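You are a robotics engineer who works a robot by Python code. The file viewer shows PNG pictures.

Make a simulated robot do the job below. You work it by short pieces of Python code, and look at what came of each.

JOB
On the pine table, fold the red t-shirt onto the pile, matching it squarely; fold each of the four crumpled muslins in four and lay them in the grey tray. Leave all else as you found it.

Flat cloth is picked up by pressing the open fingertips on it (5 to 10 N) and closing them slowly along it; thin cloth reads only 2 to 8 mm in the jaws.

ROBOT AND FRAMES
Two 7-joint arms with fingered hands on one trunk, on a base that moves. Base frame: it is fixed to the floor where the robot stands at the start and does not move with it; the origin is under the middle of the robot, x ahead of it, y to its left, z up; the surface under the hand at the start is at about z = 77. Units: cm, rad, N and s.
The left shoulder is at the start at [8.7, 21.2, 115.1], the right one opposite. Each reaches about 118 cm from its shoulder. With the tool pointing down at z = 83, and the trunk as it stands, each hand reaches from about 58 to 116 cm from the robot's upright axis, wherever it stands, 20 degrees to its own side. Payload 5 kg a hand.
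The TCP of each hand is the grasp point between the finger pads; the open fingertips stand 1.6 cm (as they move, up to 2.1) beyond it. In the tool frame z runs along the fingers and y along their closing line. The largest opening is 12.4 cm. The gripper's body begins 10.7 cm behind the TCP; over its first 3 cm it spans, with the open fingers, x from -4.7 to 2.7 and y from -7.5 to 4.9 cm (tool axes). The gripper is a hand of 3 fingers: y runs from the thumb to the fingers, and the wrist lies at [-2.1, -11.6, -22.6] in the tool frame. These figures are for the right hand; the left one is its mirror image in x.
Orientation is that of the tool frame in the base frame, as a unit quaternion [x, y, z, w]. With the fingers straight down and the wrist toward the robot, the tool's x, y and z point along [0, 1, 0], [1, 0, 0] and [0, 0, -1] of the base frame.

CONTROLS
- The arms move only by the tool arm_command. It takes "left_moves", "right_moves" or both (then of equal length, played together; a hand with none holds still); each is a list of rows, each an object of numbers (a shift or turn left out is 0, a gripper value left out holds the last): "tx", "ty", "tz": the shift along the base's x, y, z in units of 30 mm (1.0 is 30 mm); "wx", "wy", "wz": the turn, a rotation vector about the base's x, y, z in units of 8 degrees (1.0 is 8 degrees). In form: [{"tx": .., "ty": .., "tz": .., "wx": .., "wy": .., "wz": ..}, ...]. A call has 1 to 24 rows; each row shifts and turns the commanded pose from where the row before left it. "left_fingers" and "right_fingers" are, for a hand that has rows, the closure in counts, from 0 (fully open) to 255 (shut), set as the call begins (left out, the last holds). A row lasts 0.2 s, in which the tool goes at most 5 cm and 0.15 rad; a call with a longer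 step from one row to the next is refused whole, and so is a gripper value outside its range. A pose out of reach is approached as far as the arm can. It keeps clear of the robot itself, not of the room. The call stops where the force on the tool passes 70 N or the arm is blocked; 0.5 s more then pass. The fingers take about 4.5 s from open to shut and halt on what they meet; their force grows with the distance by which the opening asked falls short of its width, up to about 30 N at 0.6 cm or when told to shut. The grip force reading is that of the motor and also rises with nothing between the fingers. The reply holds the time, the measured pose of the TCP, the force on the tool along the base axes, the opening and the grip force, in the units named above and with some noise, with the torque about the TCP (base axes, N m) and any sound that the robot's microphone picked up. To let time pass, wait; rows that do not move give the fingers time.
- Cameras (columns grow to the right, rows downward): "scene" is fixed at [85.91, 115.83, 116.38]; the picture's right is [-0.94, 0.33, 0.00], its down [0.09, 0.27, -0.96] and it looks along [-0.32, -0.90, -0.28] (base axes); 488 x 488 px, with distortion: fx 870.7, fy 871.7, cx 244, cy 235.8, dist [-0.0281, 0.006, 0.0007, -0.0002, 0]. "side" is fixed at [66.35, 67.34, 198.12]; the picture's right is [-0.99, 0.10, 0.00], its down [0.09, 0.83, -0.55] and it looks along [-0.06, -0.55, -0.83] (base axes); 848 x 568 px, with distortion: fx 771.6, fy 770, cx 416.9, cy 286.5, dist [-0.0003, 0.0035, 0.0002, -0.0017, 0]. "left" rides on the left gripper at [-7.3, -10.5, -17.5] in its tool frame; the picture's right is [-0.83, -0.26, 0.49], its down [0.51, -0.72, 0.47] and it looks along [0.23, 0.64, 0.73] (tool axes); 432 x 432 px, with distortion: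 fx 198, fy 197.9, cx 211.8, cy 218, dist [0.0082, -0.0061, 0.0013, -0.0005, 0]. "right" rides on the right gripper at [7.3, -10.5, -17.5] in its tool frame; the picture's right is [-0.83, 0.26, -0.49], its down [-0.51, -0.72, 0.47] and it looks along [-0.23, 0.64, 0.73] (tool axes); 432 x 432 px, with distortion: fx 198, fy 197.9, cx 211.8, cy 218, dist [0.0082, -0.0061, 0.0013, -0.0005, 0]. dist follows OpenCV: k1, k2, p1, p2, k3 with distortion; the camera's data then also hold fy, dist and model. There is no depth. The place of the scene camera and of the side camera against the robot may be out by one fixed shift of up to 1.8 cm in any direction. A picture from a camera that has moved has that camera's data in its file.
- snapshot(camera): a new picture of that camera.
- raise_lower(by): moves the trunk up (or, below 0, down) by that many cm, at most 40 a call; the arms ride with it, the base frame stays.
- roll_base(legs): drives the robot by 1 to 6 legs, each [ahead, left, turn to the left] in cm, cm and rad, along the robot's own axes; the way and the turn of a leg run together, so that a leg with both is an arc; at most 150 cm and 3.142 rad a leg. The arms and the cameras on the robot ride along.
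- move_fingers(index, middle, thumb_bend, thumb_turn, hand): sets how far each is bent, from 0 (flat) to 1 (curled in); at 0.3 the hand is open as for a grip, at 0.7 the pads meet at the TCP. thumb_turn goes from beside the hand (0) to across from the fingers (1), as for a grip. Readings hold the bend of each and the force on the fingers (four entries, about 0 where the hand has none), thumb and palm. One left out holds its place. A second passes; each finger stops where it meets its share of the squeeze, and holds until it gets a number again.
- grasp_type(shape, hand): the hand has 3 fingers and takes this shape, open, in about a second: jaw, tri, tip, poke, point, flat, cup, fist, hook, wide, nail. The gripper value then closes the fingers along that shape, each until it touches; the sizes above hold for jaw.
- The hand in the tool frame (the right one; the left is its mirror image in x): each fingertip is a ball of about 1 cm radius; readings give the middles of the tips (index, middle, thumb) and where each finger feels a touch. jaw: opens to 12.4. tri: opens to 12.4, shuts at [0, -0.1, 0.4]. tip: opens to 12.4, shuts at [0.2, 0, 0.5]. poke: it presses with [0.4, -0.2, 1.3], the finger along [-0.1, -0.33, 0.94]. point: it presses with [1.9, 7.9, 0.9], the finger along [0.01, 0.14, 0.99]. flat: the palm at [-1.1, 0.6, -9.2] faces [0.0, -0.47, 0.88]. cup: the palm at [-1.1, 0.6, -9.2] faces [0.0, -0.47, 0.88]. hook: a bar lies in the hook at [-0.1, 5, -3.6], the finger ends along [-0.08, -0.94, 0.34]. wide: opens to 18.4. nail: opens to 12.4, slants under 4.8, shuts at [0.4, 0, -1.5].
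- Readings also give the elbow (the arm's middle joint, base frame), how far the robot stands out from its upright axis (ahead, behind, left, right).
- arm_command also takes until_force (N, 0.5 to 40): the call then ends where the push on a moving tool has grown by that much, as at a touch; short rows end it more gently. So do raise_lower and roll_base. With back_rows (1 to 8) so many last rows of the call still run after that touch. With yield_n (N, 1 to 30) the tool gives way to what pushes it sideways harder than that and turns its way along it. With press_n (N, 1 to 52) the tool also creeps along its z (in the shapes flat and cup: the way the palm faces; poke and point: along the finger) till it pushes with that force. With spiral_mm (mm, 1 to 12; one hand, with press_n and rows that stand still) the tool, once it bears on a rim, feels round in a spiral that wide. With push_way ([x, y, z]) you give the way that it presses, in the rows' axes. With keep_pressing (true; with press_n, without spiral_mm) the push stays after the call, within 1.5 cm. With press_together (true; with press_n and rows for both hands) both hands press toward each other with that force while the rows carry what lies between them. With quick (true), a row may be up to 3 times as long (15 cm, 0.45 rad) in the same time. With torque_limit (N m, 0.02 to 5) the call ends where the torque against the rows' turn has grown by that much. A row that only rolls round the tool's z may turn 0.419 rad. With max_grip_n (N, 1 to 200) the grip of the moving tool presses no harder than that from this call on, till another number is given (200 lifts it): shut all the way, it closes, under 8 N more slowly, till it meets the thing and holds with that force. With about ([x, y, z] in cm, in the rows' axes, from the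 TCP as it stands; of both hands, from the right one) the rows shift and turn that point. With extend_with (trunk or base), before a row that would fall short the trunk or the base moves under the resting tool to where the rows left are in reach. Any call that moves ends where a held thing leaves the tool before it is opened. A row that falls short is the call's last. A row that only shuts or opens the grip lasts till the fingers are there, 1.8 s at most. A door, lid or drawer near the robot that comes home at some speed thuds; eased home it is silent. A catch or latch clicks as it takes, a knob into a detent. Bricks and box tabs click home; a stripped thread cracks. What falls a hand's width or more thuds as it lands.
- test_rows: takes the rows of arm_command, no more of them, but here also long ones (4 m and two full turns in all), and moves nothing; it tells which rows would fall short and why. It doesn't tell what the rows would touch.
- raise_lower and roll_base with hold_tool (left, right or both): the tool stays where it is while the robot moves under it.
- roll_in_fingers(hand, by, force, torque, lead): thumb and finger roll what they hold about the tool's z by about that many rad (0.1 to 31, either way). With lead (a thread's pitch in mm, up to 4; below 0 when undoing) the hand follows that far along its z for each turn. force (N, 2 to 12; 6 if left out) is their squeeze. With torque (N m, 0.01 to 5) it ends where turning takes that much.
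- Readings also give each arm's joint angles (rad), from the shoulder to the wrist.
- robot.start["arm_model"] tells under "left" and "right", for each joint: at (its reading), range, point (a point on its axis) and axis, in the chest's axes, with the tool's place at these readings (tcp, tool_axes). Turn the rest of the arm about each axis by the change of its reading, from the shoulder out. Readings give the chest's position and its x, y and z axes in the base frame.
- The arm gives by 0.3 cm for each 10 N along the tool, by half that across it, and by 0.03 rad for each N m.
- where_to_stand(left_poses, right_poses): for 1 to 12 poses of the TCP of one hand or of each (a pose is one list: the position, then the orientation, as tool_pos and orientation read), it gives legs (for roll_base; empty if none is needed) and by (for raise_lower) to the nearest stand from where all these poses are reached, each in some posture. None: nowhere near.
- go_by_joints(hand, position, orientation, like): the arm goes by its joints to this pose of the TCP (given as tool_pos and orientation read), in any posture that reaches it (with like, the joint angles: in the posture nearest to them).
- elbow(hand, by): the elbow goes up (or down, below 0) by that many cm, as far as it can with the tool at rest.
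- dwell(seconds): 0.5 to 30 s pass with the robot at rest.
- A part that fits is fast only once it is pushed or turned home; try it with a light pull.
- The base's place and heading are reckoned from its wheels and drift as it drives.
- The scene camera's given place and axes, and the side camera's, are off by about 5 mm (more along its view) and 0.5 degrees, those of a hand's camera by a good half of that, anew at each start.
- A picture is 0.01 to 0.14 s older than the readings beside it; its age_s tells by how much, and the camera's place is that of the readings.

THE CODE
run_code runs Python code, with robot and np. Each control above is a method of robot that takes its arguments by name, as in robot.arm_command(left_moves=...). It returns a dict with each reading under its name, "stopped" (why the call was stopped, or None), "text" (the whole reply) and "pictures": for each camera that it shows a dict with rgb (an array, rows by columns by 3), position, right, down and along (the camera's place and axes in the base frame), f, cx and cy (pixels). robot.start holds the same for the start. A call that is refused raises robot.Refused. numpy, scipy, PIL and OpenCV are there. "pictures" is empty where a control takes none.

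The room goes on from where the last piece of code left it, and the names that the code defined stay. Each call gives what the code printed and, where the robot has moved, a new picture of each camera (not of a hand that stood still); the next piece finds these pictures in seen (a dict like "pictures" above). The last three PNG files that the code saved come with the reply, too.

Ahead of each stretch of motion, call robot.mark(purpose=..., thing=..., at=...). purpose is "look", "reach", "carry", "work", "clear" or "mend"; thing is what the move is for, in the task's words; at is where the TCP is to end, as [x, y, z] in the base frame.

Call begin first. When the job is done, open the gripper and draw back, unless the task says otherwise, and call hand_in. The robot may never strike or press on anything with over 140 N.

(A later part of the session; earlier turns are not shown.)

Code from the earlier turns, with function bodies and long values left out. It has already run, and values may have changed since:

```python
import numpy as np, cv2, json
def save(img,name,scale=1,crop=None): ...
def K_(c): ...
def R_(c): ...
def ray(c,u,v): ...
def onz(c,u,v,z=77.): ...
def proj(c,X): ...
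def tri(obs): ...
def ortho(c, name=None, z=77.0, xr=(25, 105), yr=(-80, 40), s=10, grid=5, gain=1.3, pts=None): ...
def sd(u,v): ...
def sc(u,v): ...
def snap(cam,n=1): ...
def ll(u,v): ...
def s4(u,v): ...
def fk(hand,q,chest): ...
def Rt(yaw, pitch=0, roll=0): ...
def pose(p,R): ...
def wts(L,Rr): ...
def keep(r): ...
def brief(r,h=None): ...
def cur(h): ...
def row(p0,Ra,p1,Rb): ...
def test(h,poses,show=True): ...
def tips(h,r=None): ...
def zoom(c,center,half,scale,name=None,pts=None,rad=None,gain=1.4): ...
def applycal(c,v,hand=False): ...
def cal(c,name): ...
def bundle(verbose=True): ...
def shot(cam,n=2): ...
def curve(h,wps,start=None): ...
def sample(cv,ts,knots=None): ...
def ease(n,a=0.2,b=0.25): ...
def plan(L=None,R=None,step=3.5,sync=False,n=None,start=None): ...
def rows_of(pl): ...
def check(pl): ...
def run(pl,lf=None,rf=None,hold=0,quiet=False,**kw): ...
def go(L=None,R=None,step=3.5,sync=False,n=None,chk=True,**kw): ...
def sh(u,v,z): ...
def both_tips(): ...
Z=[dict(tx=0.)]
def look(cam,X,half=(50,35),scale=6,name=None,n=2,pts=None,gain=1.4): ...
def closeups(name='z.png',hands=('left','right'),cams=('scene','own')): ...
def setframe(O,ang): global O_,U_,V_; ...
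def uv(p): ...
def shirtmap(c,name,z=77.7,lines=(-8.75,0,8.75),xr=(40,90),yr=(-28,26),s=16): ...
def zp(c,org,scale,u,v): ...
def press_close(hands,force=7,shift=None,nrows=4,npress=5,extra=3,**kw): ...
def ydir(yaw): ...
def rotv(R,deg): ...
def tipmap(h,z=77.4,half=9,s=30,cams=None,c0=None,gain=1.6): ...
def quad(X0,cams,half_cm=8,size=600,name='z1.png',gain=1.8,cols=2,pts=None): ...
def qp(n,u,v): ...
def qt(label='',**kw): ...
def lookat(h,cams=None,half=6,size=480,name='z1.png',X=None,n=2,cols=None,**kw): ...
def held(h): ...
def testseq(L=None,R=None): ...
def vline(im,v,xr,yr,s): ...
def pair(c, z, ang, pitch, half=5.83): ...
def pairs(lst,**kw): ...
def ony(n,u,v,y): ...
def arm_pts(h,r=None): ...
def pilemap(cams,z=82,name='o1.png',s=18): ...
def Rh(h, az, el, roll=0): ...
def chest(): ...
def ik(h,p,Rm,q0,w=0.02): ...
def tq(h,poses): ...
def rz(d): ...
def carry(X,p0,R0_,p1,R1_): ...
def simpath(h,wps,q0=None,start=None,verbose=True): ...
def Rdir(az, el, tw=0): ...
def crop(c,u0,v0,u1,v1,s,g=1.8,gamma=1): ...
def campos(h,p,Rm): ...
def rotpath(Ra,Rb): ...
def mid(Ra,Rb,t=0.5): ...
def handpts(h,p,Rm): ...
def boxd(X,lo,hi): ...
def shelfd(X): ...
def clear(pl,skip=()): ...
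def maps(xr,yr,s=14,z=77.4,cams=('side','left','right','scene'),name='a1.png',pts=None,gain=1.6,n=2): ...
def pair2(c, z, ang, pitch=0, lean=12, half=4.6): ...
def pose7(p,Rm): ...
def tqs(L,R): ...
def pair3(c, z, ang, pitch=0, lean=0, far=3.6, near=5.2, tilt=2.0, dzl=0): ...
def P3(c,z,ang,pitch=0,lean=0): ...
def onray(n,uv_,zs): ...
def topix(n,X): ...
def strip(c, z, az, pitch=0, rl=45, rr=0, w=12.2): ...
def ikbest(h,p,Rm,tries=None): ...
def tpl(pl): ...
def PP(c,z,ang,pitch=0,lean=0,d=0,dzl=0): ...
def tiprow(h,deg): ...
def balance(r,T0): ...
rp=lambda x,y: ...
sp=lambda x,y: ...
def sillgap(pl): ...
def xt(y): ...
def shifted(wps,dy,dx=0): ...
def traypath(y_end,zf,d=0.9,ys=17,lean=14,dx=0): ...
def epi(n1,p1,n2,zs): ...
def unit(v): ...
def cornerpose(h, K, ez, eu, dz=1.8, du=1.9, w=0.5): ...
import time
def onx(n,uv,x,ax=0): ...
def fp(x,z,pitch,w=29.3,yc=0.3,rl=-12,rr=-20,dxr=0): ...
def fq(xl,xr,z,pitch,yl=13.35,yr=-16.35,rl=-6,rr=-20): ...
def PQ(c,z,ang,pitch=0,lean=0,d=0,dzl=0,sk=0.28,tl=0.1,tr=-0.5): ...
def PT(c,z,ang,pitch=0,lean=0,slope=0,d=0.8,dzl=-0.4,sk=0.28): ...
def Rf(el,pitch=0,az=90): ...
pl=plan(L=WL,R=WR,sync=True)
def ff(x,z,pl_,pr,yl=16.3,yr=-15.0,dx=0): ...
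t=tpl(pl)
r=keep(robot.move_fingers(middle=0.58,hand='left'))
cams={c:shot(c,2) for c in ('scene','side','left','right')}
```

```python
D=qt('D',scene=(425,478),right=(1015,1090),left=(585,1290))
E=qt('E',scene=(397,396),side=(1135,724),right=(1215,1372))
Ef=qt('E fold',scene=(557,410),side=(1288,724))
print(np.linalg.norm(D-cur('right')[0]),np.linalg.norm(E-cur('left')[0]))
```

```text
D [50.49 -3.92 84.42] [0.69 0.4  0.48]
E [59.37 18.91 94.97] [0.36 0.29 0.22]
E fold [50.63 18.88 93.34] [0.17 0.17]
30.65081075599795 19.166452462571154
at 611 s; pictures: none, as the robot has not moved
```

```python
WL=[([51,17.3,101.5],Rt(0,-4,-22))]; WR=[([51,-14.3,113],Rt(180,0,-58))]
pl=plan(L=WL,R=WR,sync=True,n=9); t=tpl(pl); print(t); clear(pl)
if t=='OK':
    r=run(pl,hold=3,lf=255)
    time.sleep(2)
    cams={c:shot(c,2) for c in ('scene','side','left','right')}
    quad(np.array([51,0,95.]),cams,half_cm=24,size=800)
```

```text
OK
left {}
right {}
t=613.9 stop=None 
 l p=[50.94, 17.3, 101.53] F=[-0.9, 0.2, 0.4] open=0.00 gf=29.9 ff=[0.0, 0.0, 0.0, 0.0, 0.0, 0.1] elb=[10.0, 57.0, 136.0] 
 r p=[50.93, -14.27, 113.03] F=[0.0, -0.8, 0.7] open=0.00 gf=29.6 ff=[0.0, 0.1, 0.0, 0.1, 0.0, 0.0] elb=[33.0, -63.0, 115.0]
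at 615 s; pictures: scene, right, left, side, z1.png
```

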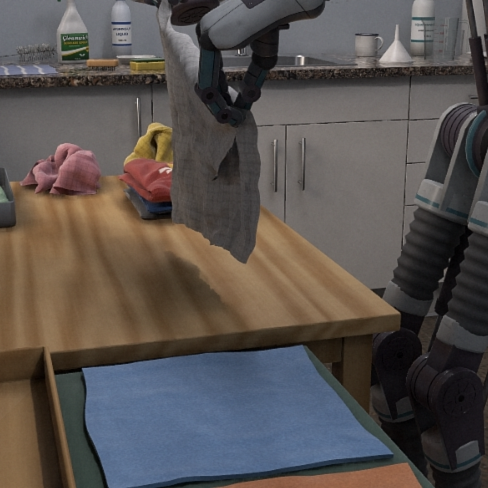

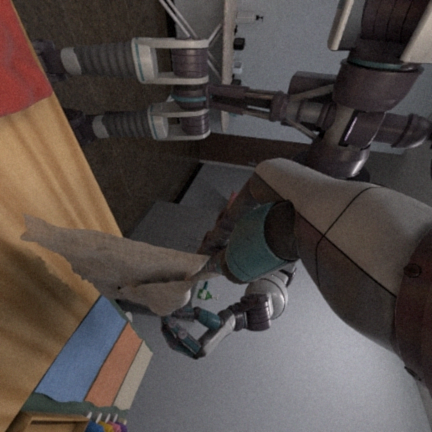

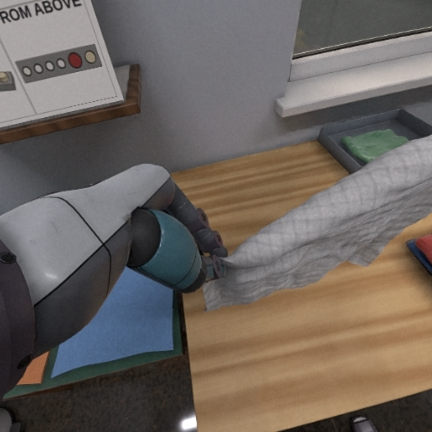

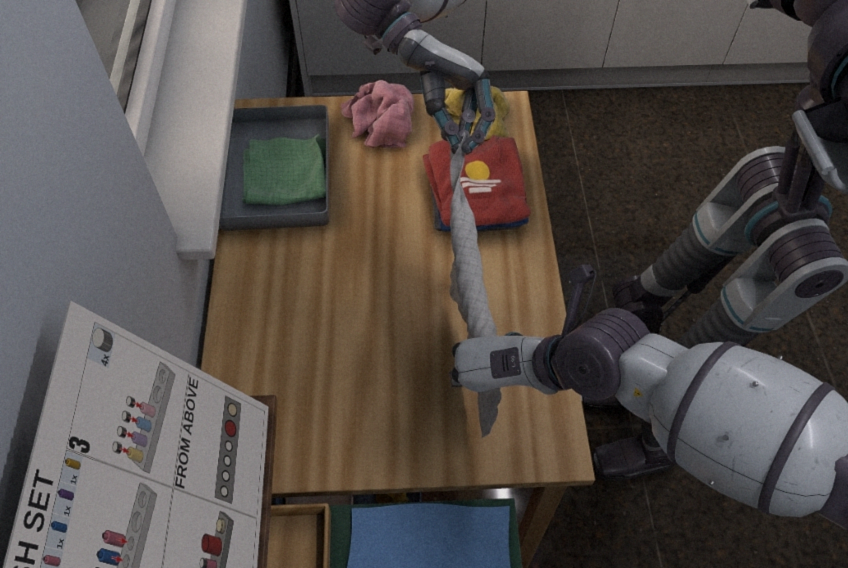

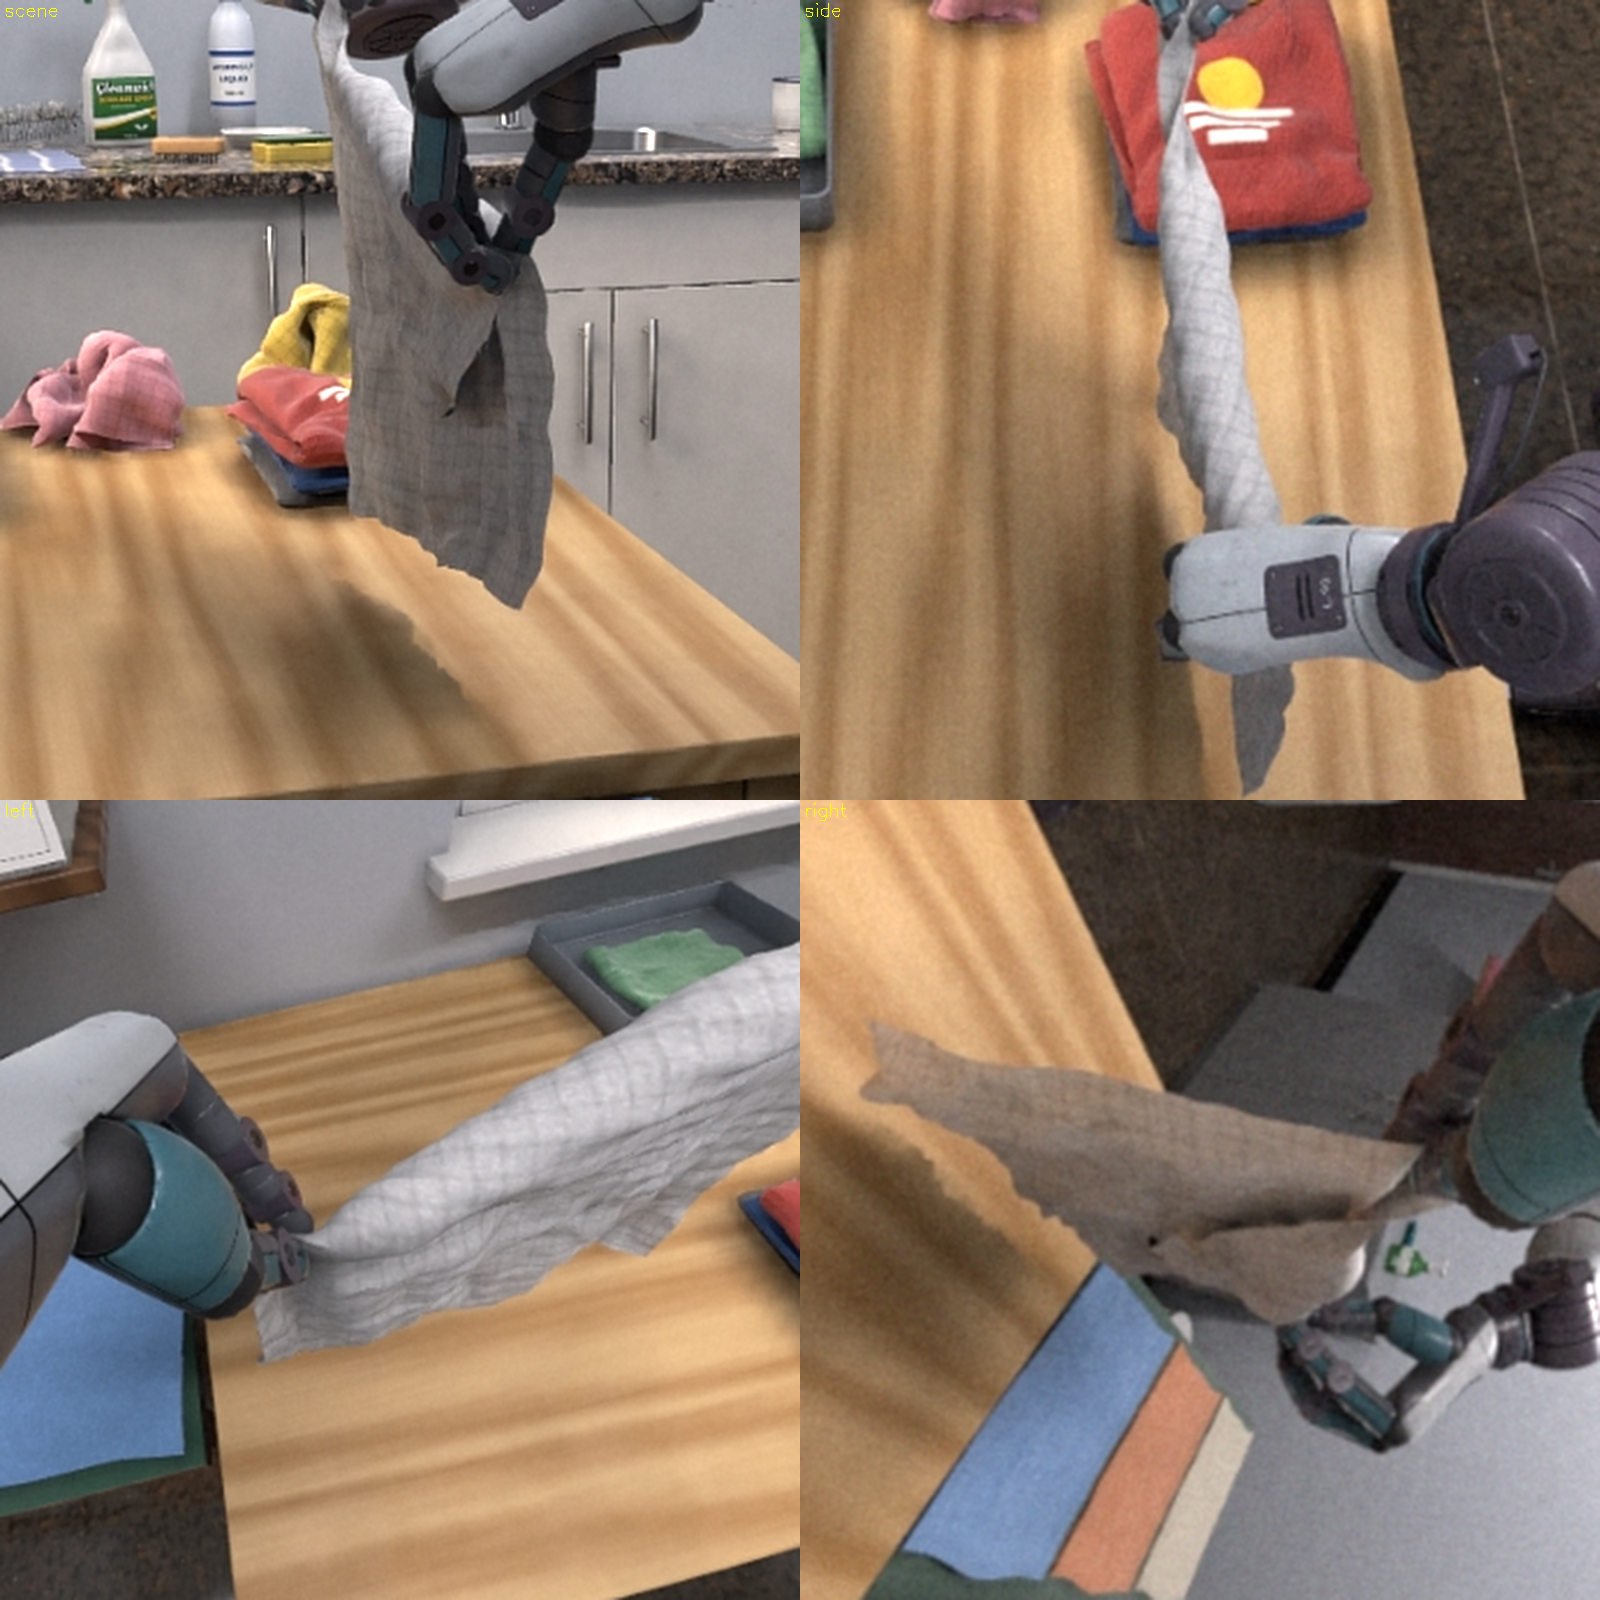

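```python
st=[(53.5,3,-56),(58.5,6,-54),(64.5,11.5,-50),(70,18,-46)]
WL=[([x,17.0,101.5-d],Rt(0,p,-22)) for (x,d,_),p in zip(st,(-2,0,5,10))]; WR=[([x,-14.6,113-d],Rt(180,0,ro)) for x,d,ro in st]
pl=plan(L=WL,R=WR,sync=True,step=2.8); t=tpl(pl); print(t); clear(pl)
if t=='OK':
    r=run(pl,hold=1)
    maps((42,82),(-24,24),s=17,cams=('side','left','right','scene'))
```

```text
OK
left {}
right {}
t=617.8 stop=None 
 l p=[69.99, 17.0, 83.45] F=[-0.8, 0.3, 0.4] open=0.00 gf=30.2 ff=[0.0, 0.0, 0.0, 0.0, 0.0, 0.0] elb=[25.0, 50.0, 125.0] 
 r p=[70.0, -14.6, 94.94] F=[-0.4, -0.5, 0.9] open=0.00 gf=30.3 ff=[0.1, 0.1, 0.1, 0.0, 0.1, 0.1] elb=[42.0, -49.0, 115.0]
at 618 s; pictures: scene, right, left, side, a1.png
```

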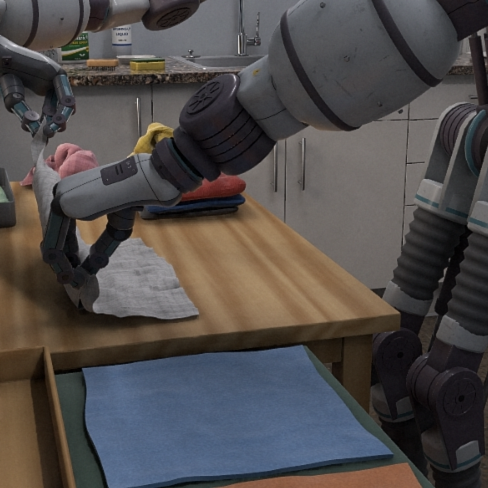

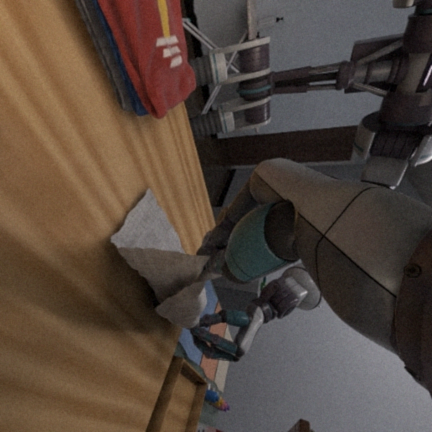

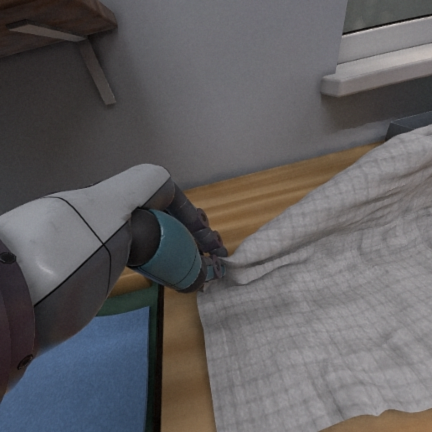

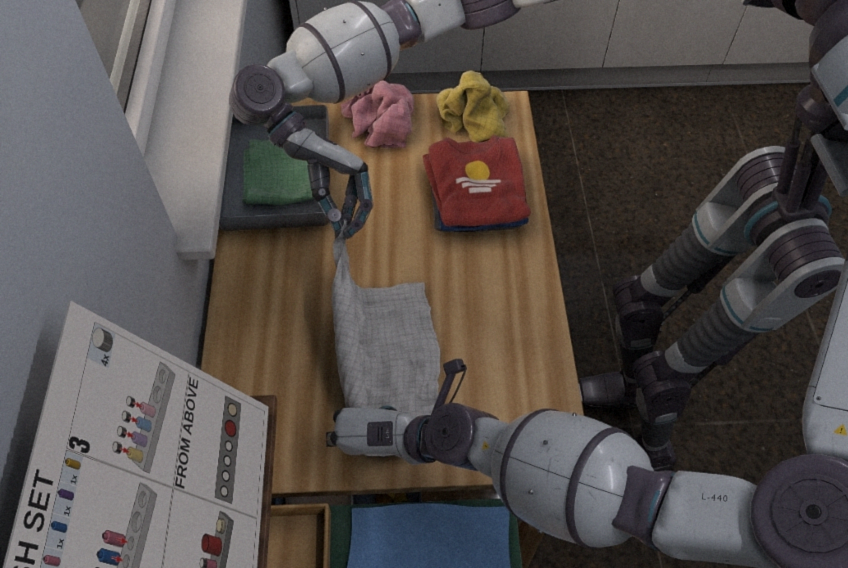

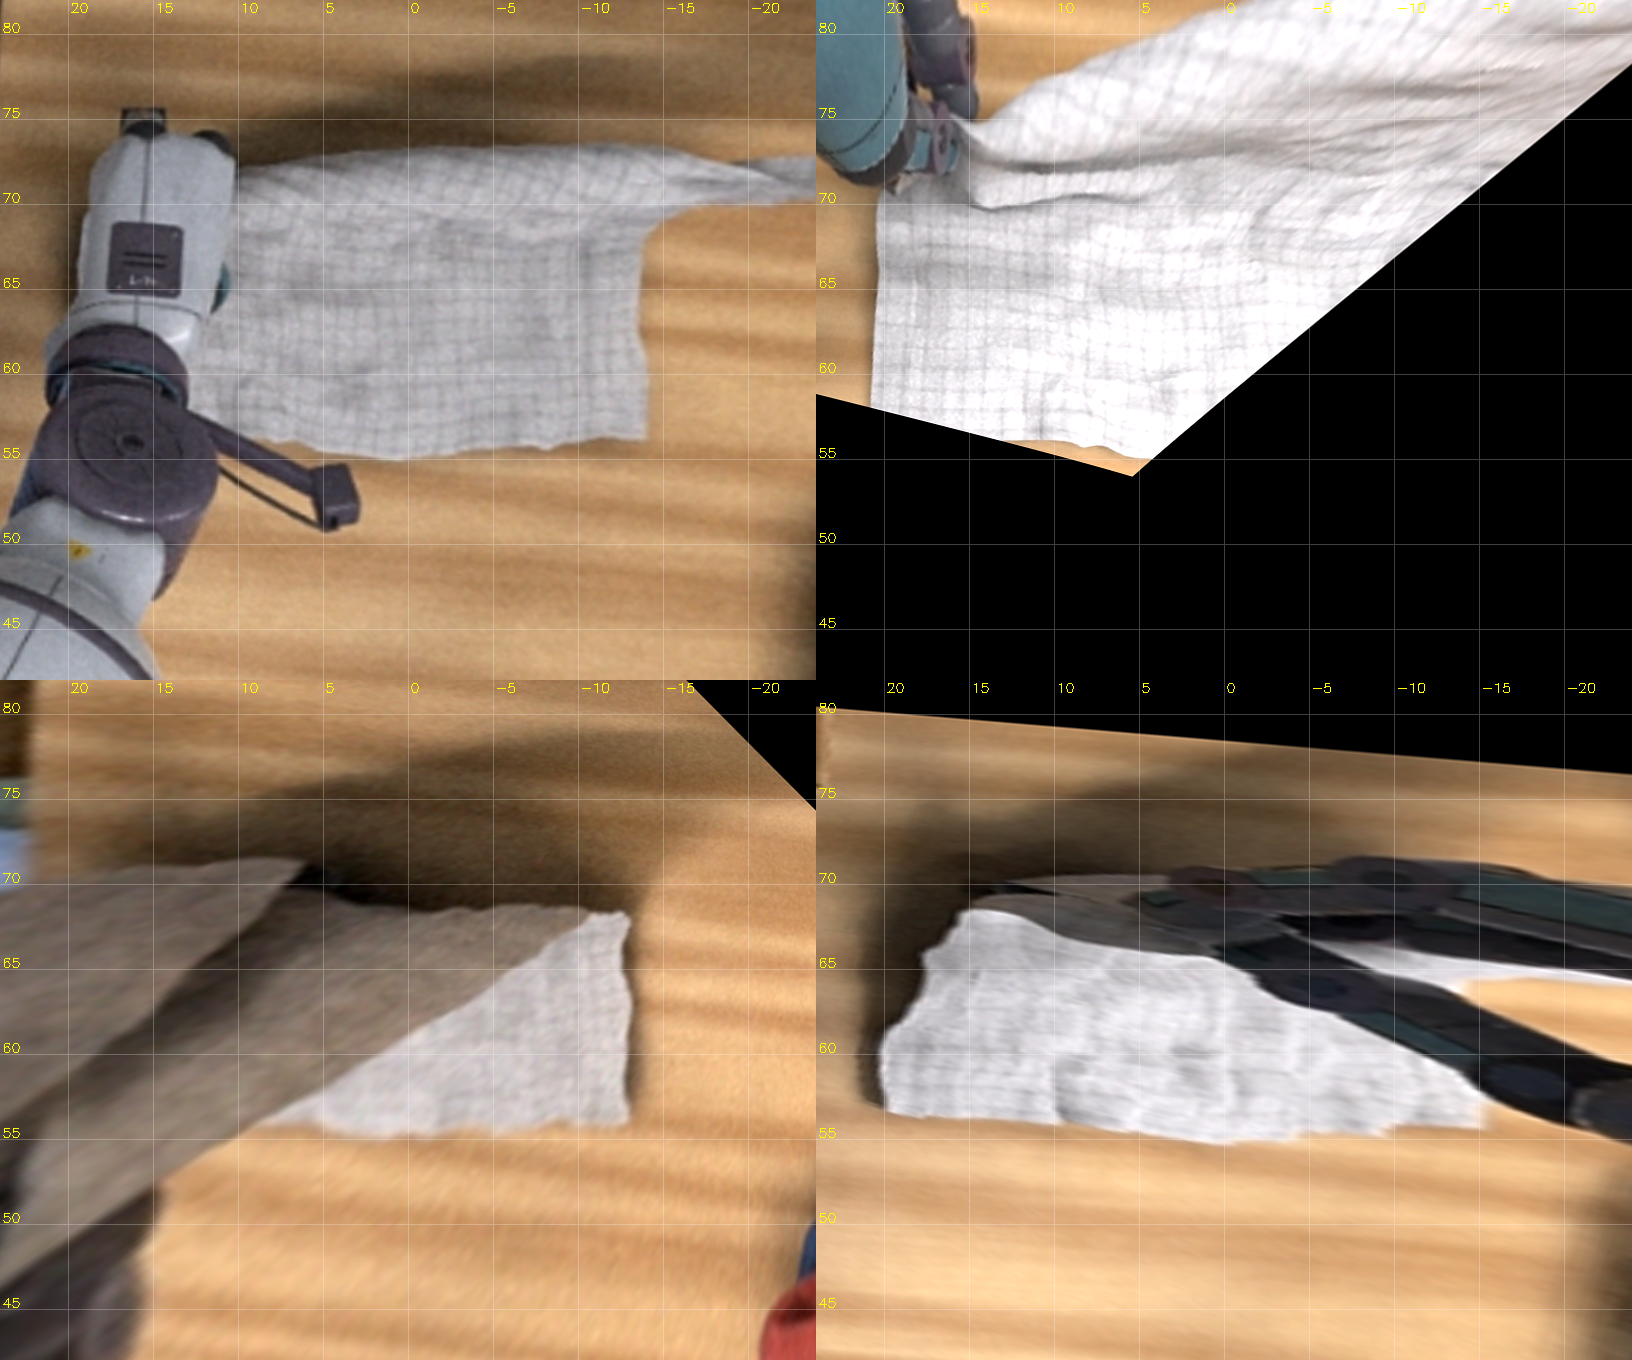

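```python
WL=[([73,17,82],Rt(0,14,-18))]; WR=[([74.5,-14.6,91],Rt(180,-6,-42))]
pl=plan(L=WL,R=WR,sync=True,n=4); t=tpl(pl); print(t); clear(pl)
WL2=[([72,17.5,87],Rt(0,10,-12)),([64,18,88],Rt(0,4,-5)),([58.8,18.3,84],Rt(0,0.3,0))]
WR2=[([71,-15,96],Rt(140,0,-25)),([63,-13,93],Rt(65,0,0)),([58.5,-11.6,84],Rt(0,0,0))]
print(tqs(WL+WL2,WR+WR2))
if t=='OK':
    r=run(pl)
    robot.mark(purpose='reach',thing='white muslin near corners',at=[58.8,18.3,79])
    r=keep(robot.arm_command(left_moves=Z*2,right_moves=Z*2,left_fingers=190,right_fingers=190)); brief(r)
    pl=plan(L=WL2,R=WR2,sync=True); t=tpl(pl); print(t); clear(pl)
    if t=='OK':
        r=run(pl,hold=3)
        T0=[np.array(r[h+'_torque']) for h in ('left','right')]
        maps((46,86),(-22,26),s=17,cams=('side','left','right','scene'),pts=np.array([[*tips(h)[i][:2],77.4] for h in ('left','right') for i in range(3)]))
```

```text
OK
left {'table': (7.3, 'thumb', 4)}
right {'sill': (6.1, 'cam', 4), 'wall': (5.9, 'wrist', 4)}
OK
t=619.1 stop=None 
 l p=[73.05, 16.93, 82.03] F=[-0.4, 0.1, 0.9] open=0.00 gf=30.0 ff=[0.1, 0.0, 0.0, 0.0, 0.1, 0.0] elb=[27.0, 48.0, 123.0] 
 r p=[74.51, -14.62, 91.02] F=[-0.6, -0.4, 0.1] open=0.00 gf=29.8 ff=[0.0, 0.0, 0.0, 0.1, 0.0, 0.1] elb=[44.0, -46.0, 116.0]
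t=620.5 stop=None 
 l p=[73.0, 16.98, 82.03] F=[-0.8, 0.6, 0.5] open=3.20 gf=0.0 ff=[0.1, 0.0, 0.1, 0.0, 0.0, 0.0] elb=[27.0, 48.0, 123.0] 
 r p=[74.52, -14.65, 91.05] F=[-0.4, -0.6, 0.9] open=3.20 gf=0.0 ff=[0.0, 0.0, 0.0, 0.0, 0.0, 0.0] elb=[44.0, -46.0, 116.0]
OK
left {'shelf': (6.2, 'knuckle', 7), 'table': (7.4, 'thumb', 0)}
right {'sill': (6.2, 'cam', 0), 'wall': (5.9, 'wrist', 0)}
t=627.2 stop=None 
 l p=[58.85, 18.31, 83.96] F=[-0.6, 0.4, 0.3] open=3.20 gf=0.1 ff=[0.1, 0.0, 0.0, 0.0, 0.1, 0.0] elb=[25.0, 51.0, 130.0] 
 r p=[58.43, -11.56, 83.99] F=[-0.2, 0.3, 0.0] open=3.14 gf=0.0 ff=[0.0, 0.0, 0.0, 0.1, 0.1, 0.0] elb=[29.0, -54.0, 102.0]
at 627 s; pictures: scene, right, left, side, a1.png
```

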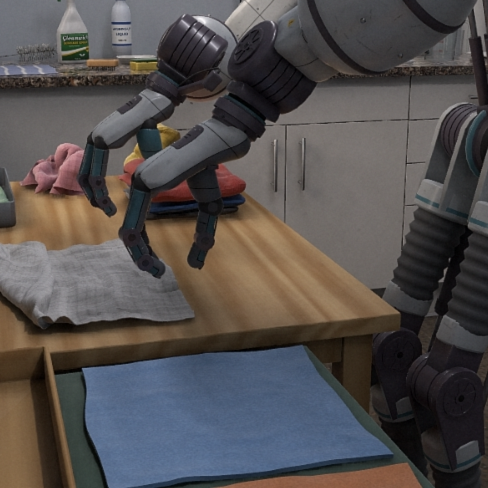

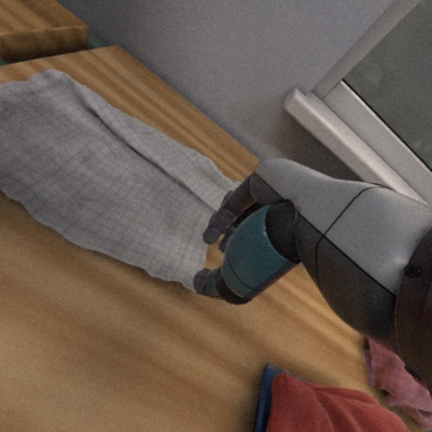

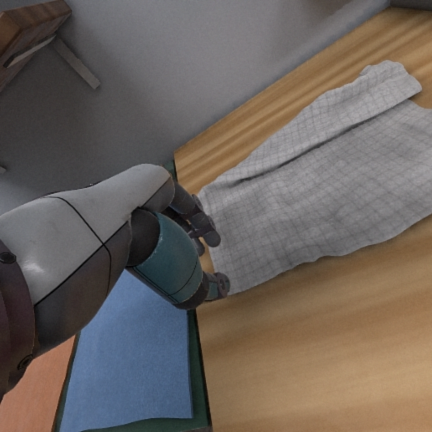

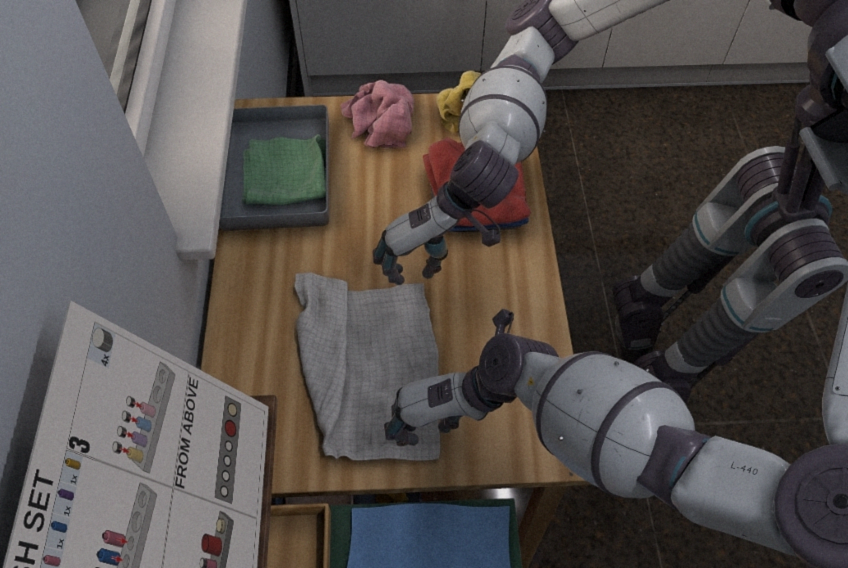

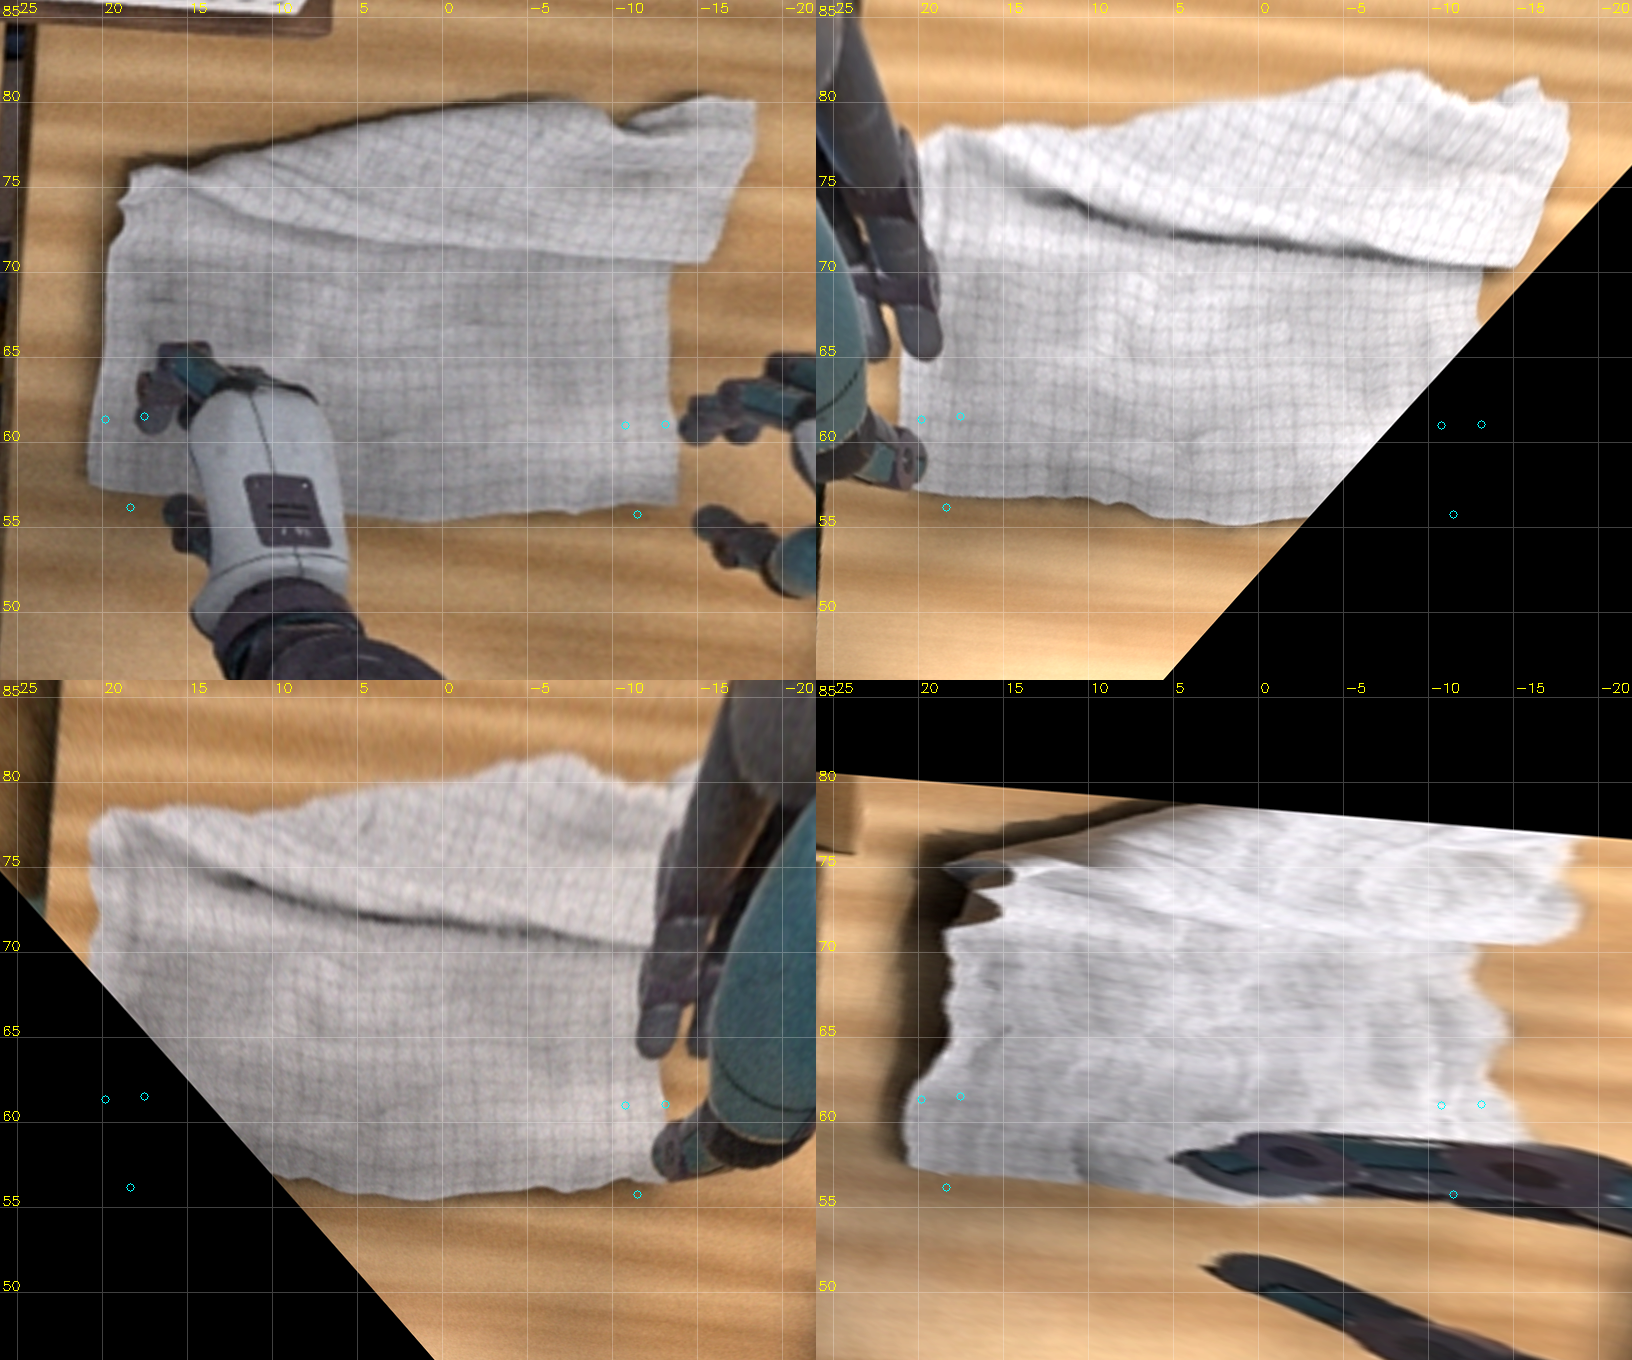

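```python
robot.mark(purpose='work',thing='white muslin',at=[59.8,18.2,78.6])
r=go(L=[([59.8,18.2,81],Rt(0,0.4,0)),([59.8,18.2,79.1],Rt(0,0.4,0))],R=[([59.2,-10.8,81],Rt(0,0.2,0)),([59.2,-10.8,79.2],Rt(0,0.2,0))],n=5,quiet=True)
r=keep(robot.arm_command(left_moves=Z*5,right_moves=Z*5,press_n=7)); brief(r); balance(r,T0)
```

```text
t=630.3 stop=None 
 l p=[59.74, 18.12, 78.41] F=[-0.8, 0.4, 8.2] open=3.30 gf=0.1 ff=[0.0, 0.1, 0.0, 0.0, 0.7, 0.1] elb=[27.0, 49.0, 127.0] 
 r p=[59.18, -10.8, 78.67] F=[-0.5, -0.2, 7.4] open=3.20 gf=0.0 ff=[0.8, 0.0, 0.1, 0.0, 5.5, 0.0] elb=[28.0, -52.0, 100.0]
left contact at tool x,y = 0.1 -0.9 F [ 0.4 -0.8 -8.2] tilt 0.24 roll -0.08
right contact at tool x,y = 0.5 -1.5 F [-0.2 -0.5 -7.4] tilt 0.24 roll -0.08
at 630 s; pictures: scene, right, left, side
```

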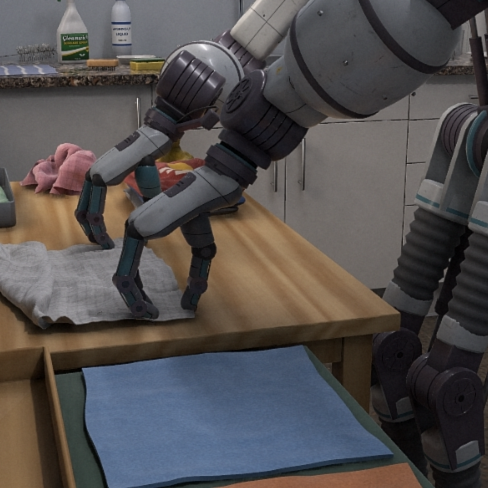

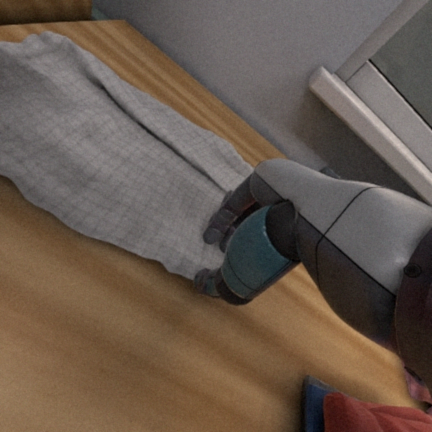

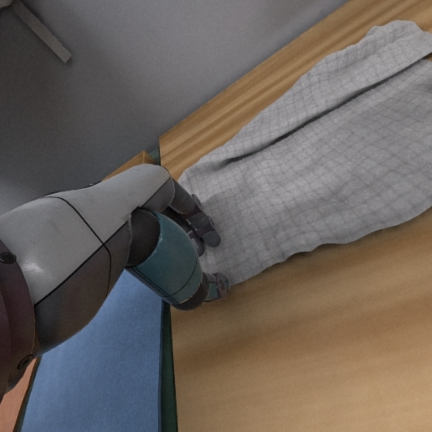

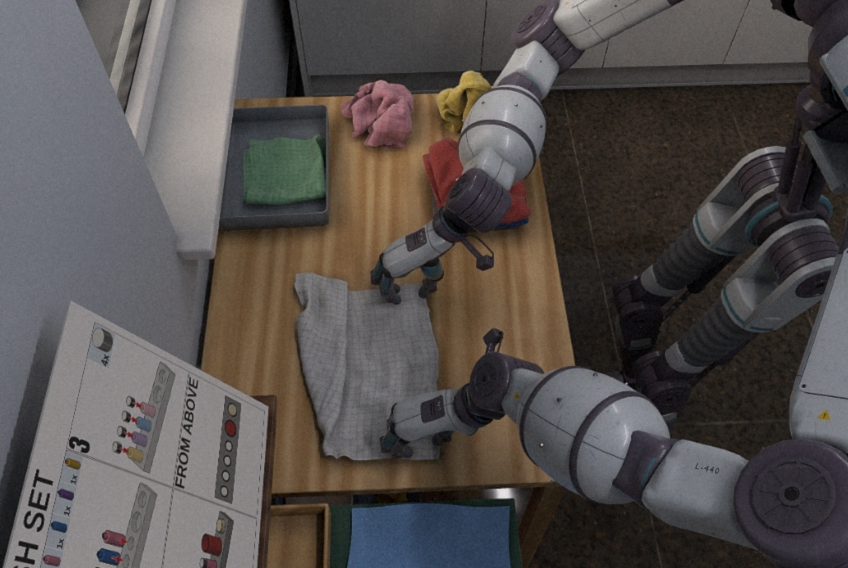

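```python
r=keep(robot.arm_command(left_moves=[tiprow('left',0.3)]+Z,right_moves=[tiprow('right',0.5)]+Z,press_n=7)); balance(r,T0)
r=keep(robot.arm_command(left_moves=Z*6,right_moves=Z*6,press_n=7,left_fingers=255,right_fingers=255)); brief(r); balance(r,T0)
r=go(L=[([59.8,18.0,84],Rt(0,0,0))],R=[([59.2,-10.8,84],Rt(0,0,0))],n=5,hold=1)
cams={c:shot(c,2) for c in ('scene','side','left','right')}
quad(np.array([59.5,18,83.]),{k:cams[k] for k in ('scene','left')},half_cm=8,size=700,name='z1.png')
quad(np.array([59.5,-11,83.]),{k:cams[k] for k in ('side','right')},half_cm=8,size=700,name='z2.png')
```

```text
left contact at tool x,y = -0.5 -3.2 F [ 0.9  0.  -5.9] tilt 0.16 roll -0.16
right contact at tool x,y = 0.5 -1.3 F [ 0.  -1.1 -7.6] tilt 0.16 roll 0.00
t=634.3 stop=None 
 l p=[59.71, 18.06, 78.43] F=[-1.5, 0.2, 7.2] open=0.00 gf=30.1 ff=[0.0, 0.1, 0.0, 0.1, 0.1, 0.0] elb=[27.0, 49.0, 127.0] 
 r p=[59.14, -10.73, 78.7] F=[-2.4, 0.6, 7.1] open=0.00 gf=30.2 ff=[0.0, 0.1, 0.0, 0.0, 5.8, 0.0] elb=[28.0, -52.0, 100.0]
left contact at tool x,y = -0.3 -1.1 F [ 0.2 -1.5 -7.2] tilt 0.32 roll -0.16
right contact at tool x,y = -0.4 -1.1 F [ 0.6 -2.4 -7.1] tilt -0.08 roll 0.08
t=635.8 stop=None 
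 l p=[59.88, 18.19, 83.68] F=[-0.8, 0.3, 0.2] open=0.00 gf=30.2 ff=[0.0, 0.1, 0.0, 0.0, 0.0, 0.0] elb=[26.0, 50.0, 130.0] 
 r p=[59.31, -10.88, 83.74] F=[-0.6, 0.5, -0.3] open=0.00 gf=29.7 ff=[0.0, 0.0, 0.1, 0.1, 0.0, 0.1] elb=[29.0, -53.0, 101.0]
at 636 s; pictures: scene, right, left, side, z1.png, z2.png
```

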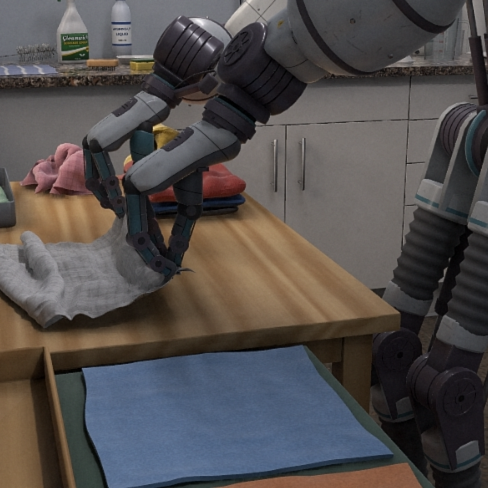

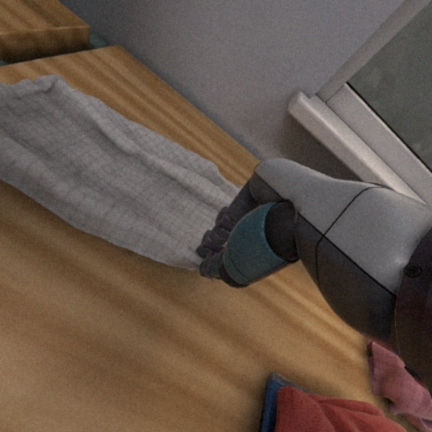

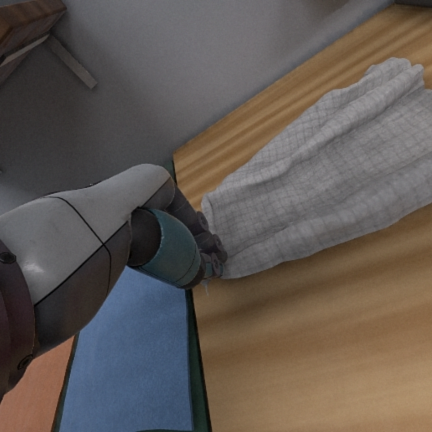

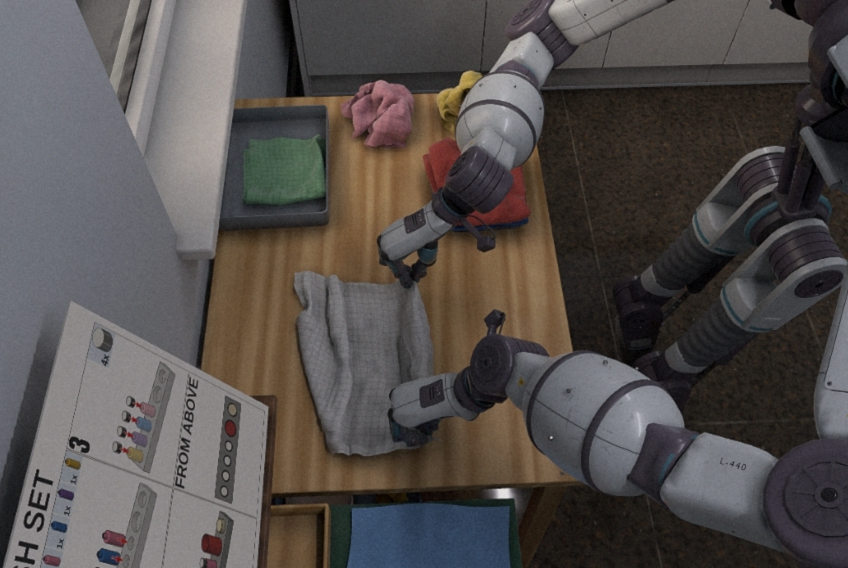

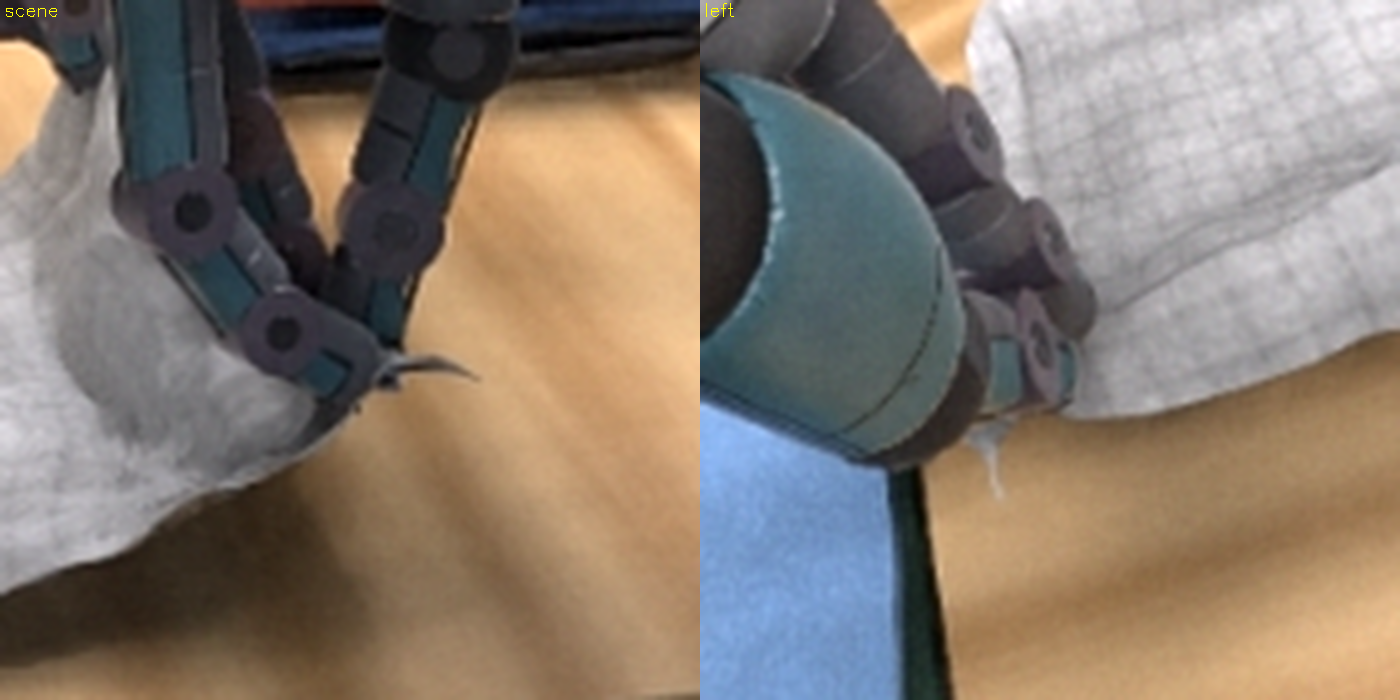

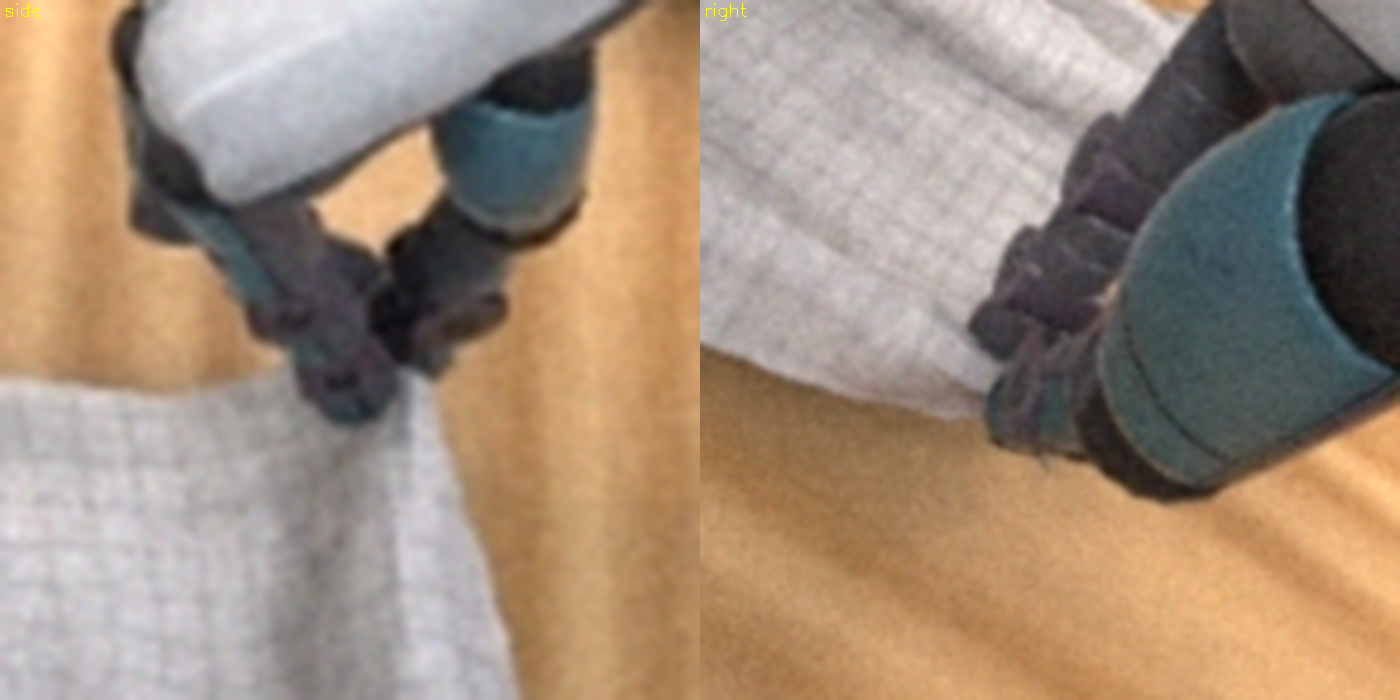

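```python
WL=[([60,17.5,94],Rt(0,0,0)),([58,15.5,107],Rt(0,-3,-3)),([53.5,13.6,113],Rt(0,-5,-5))]
WR=[([59.6,-11.7,94],Rt(0,0,0)),([58,-13.8,107],Rt(0,-3,3)),([53.5,-15.7,113],Rt(0,-5,5))]
pl=plan(L=WL,R=WR,sync=True); t=tpl(pl); print(t); clear(pl)
if t=='OK':
    r=run(pl,hold=3)
    time.sleep(2)
    cams={c:shot(c,2) for c in ('scene','side','left','right')}
    quad(np.array([53.5,-1,98.]),cams,half_cm=24,size=800)
```

```text
OK
left {}
right {}
t=639.2 stop=None 
 l p=[53.42, 13.59, 113.01] F=[-0.8, 0.5, 0.1] open=0.00 gf=29.7 ff=[0.0, 0.1, 0.0, 0.0, 0.0, 0.1] elb=[19.0, 54.0, 140.0] 
 r p=[53.5, -15.75, 112.92] F=[-0.4, 0.3, 0.3] open=0.00 gf=30.5 ff=[0.0, 0.1, 0.0, 0.1, 0.0, 0.1] elb=[37.0, -59.0, 116.0]
at 641 s; pictures: scene, right, left, side, z1.png
```

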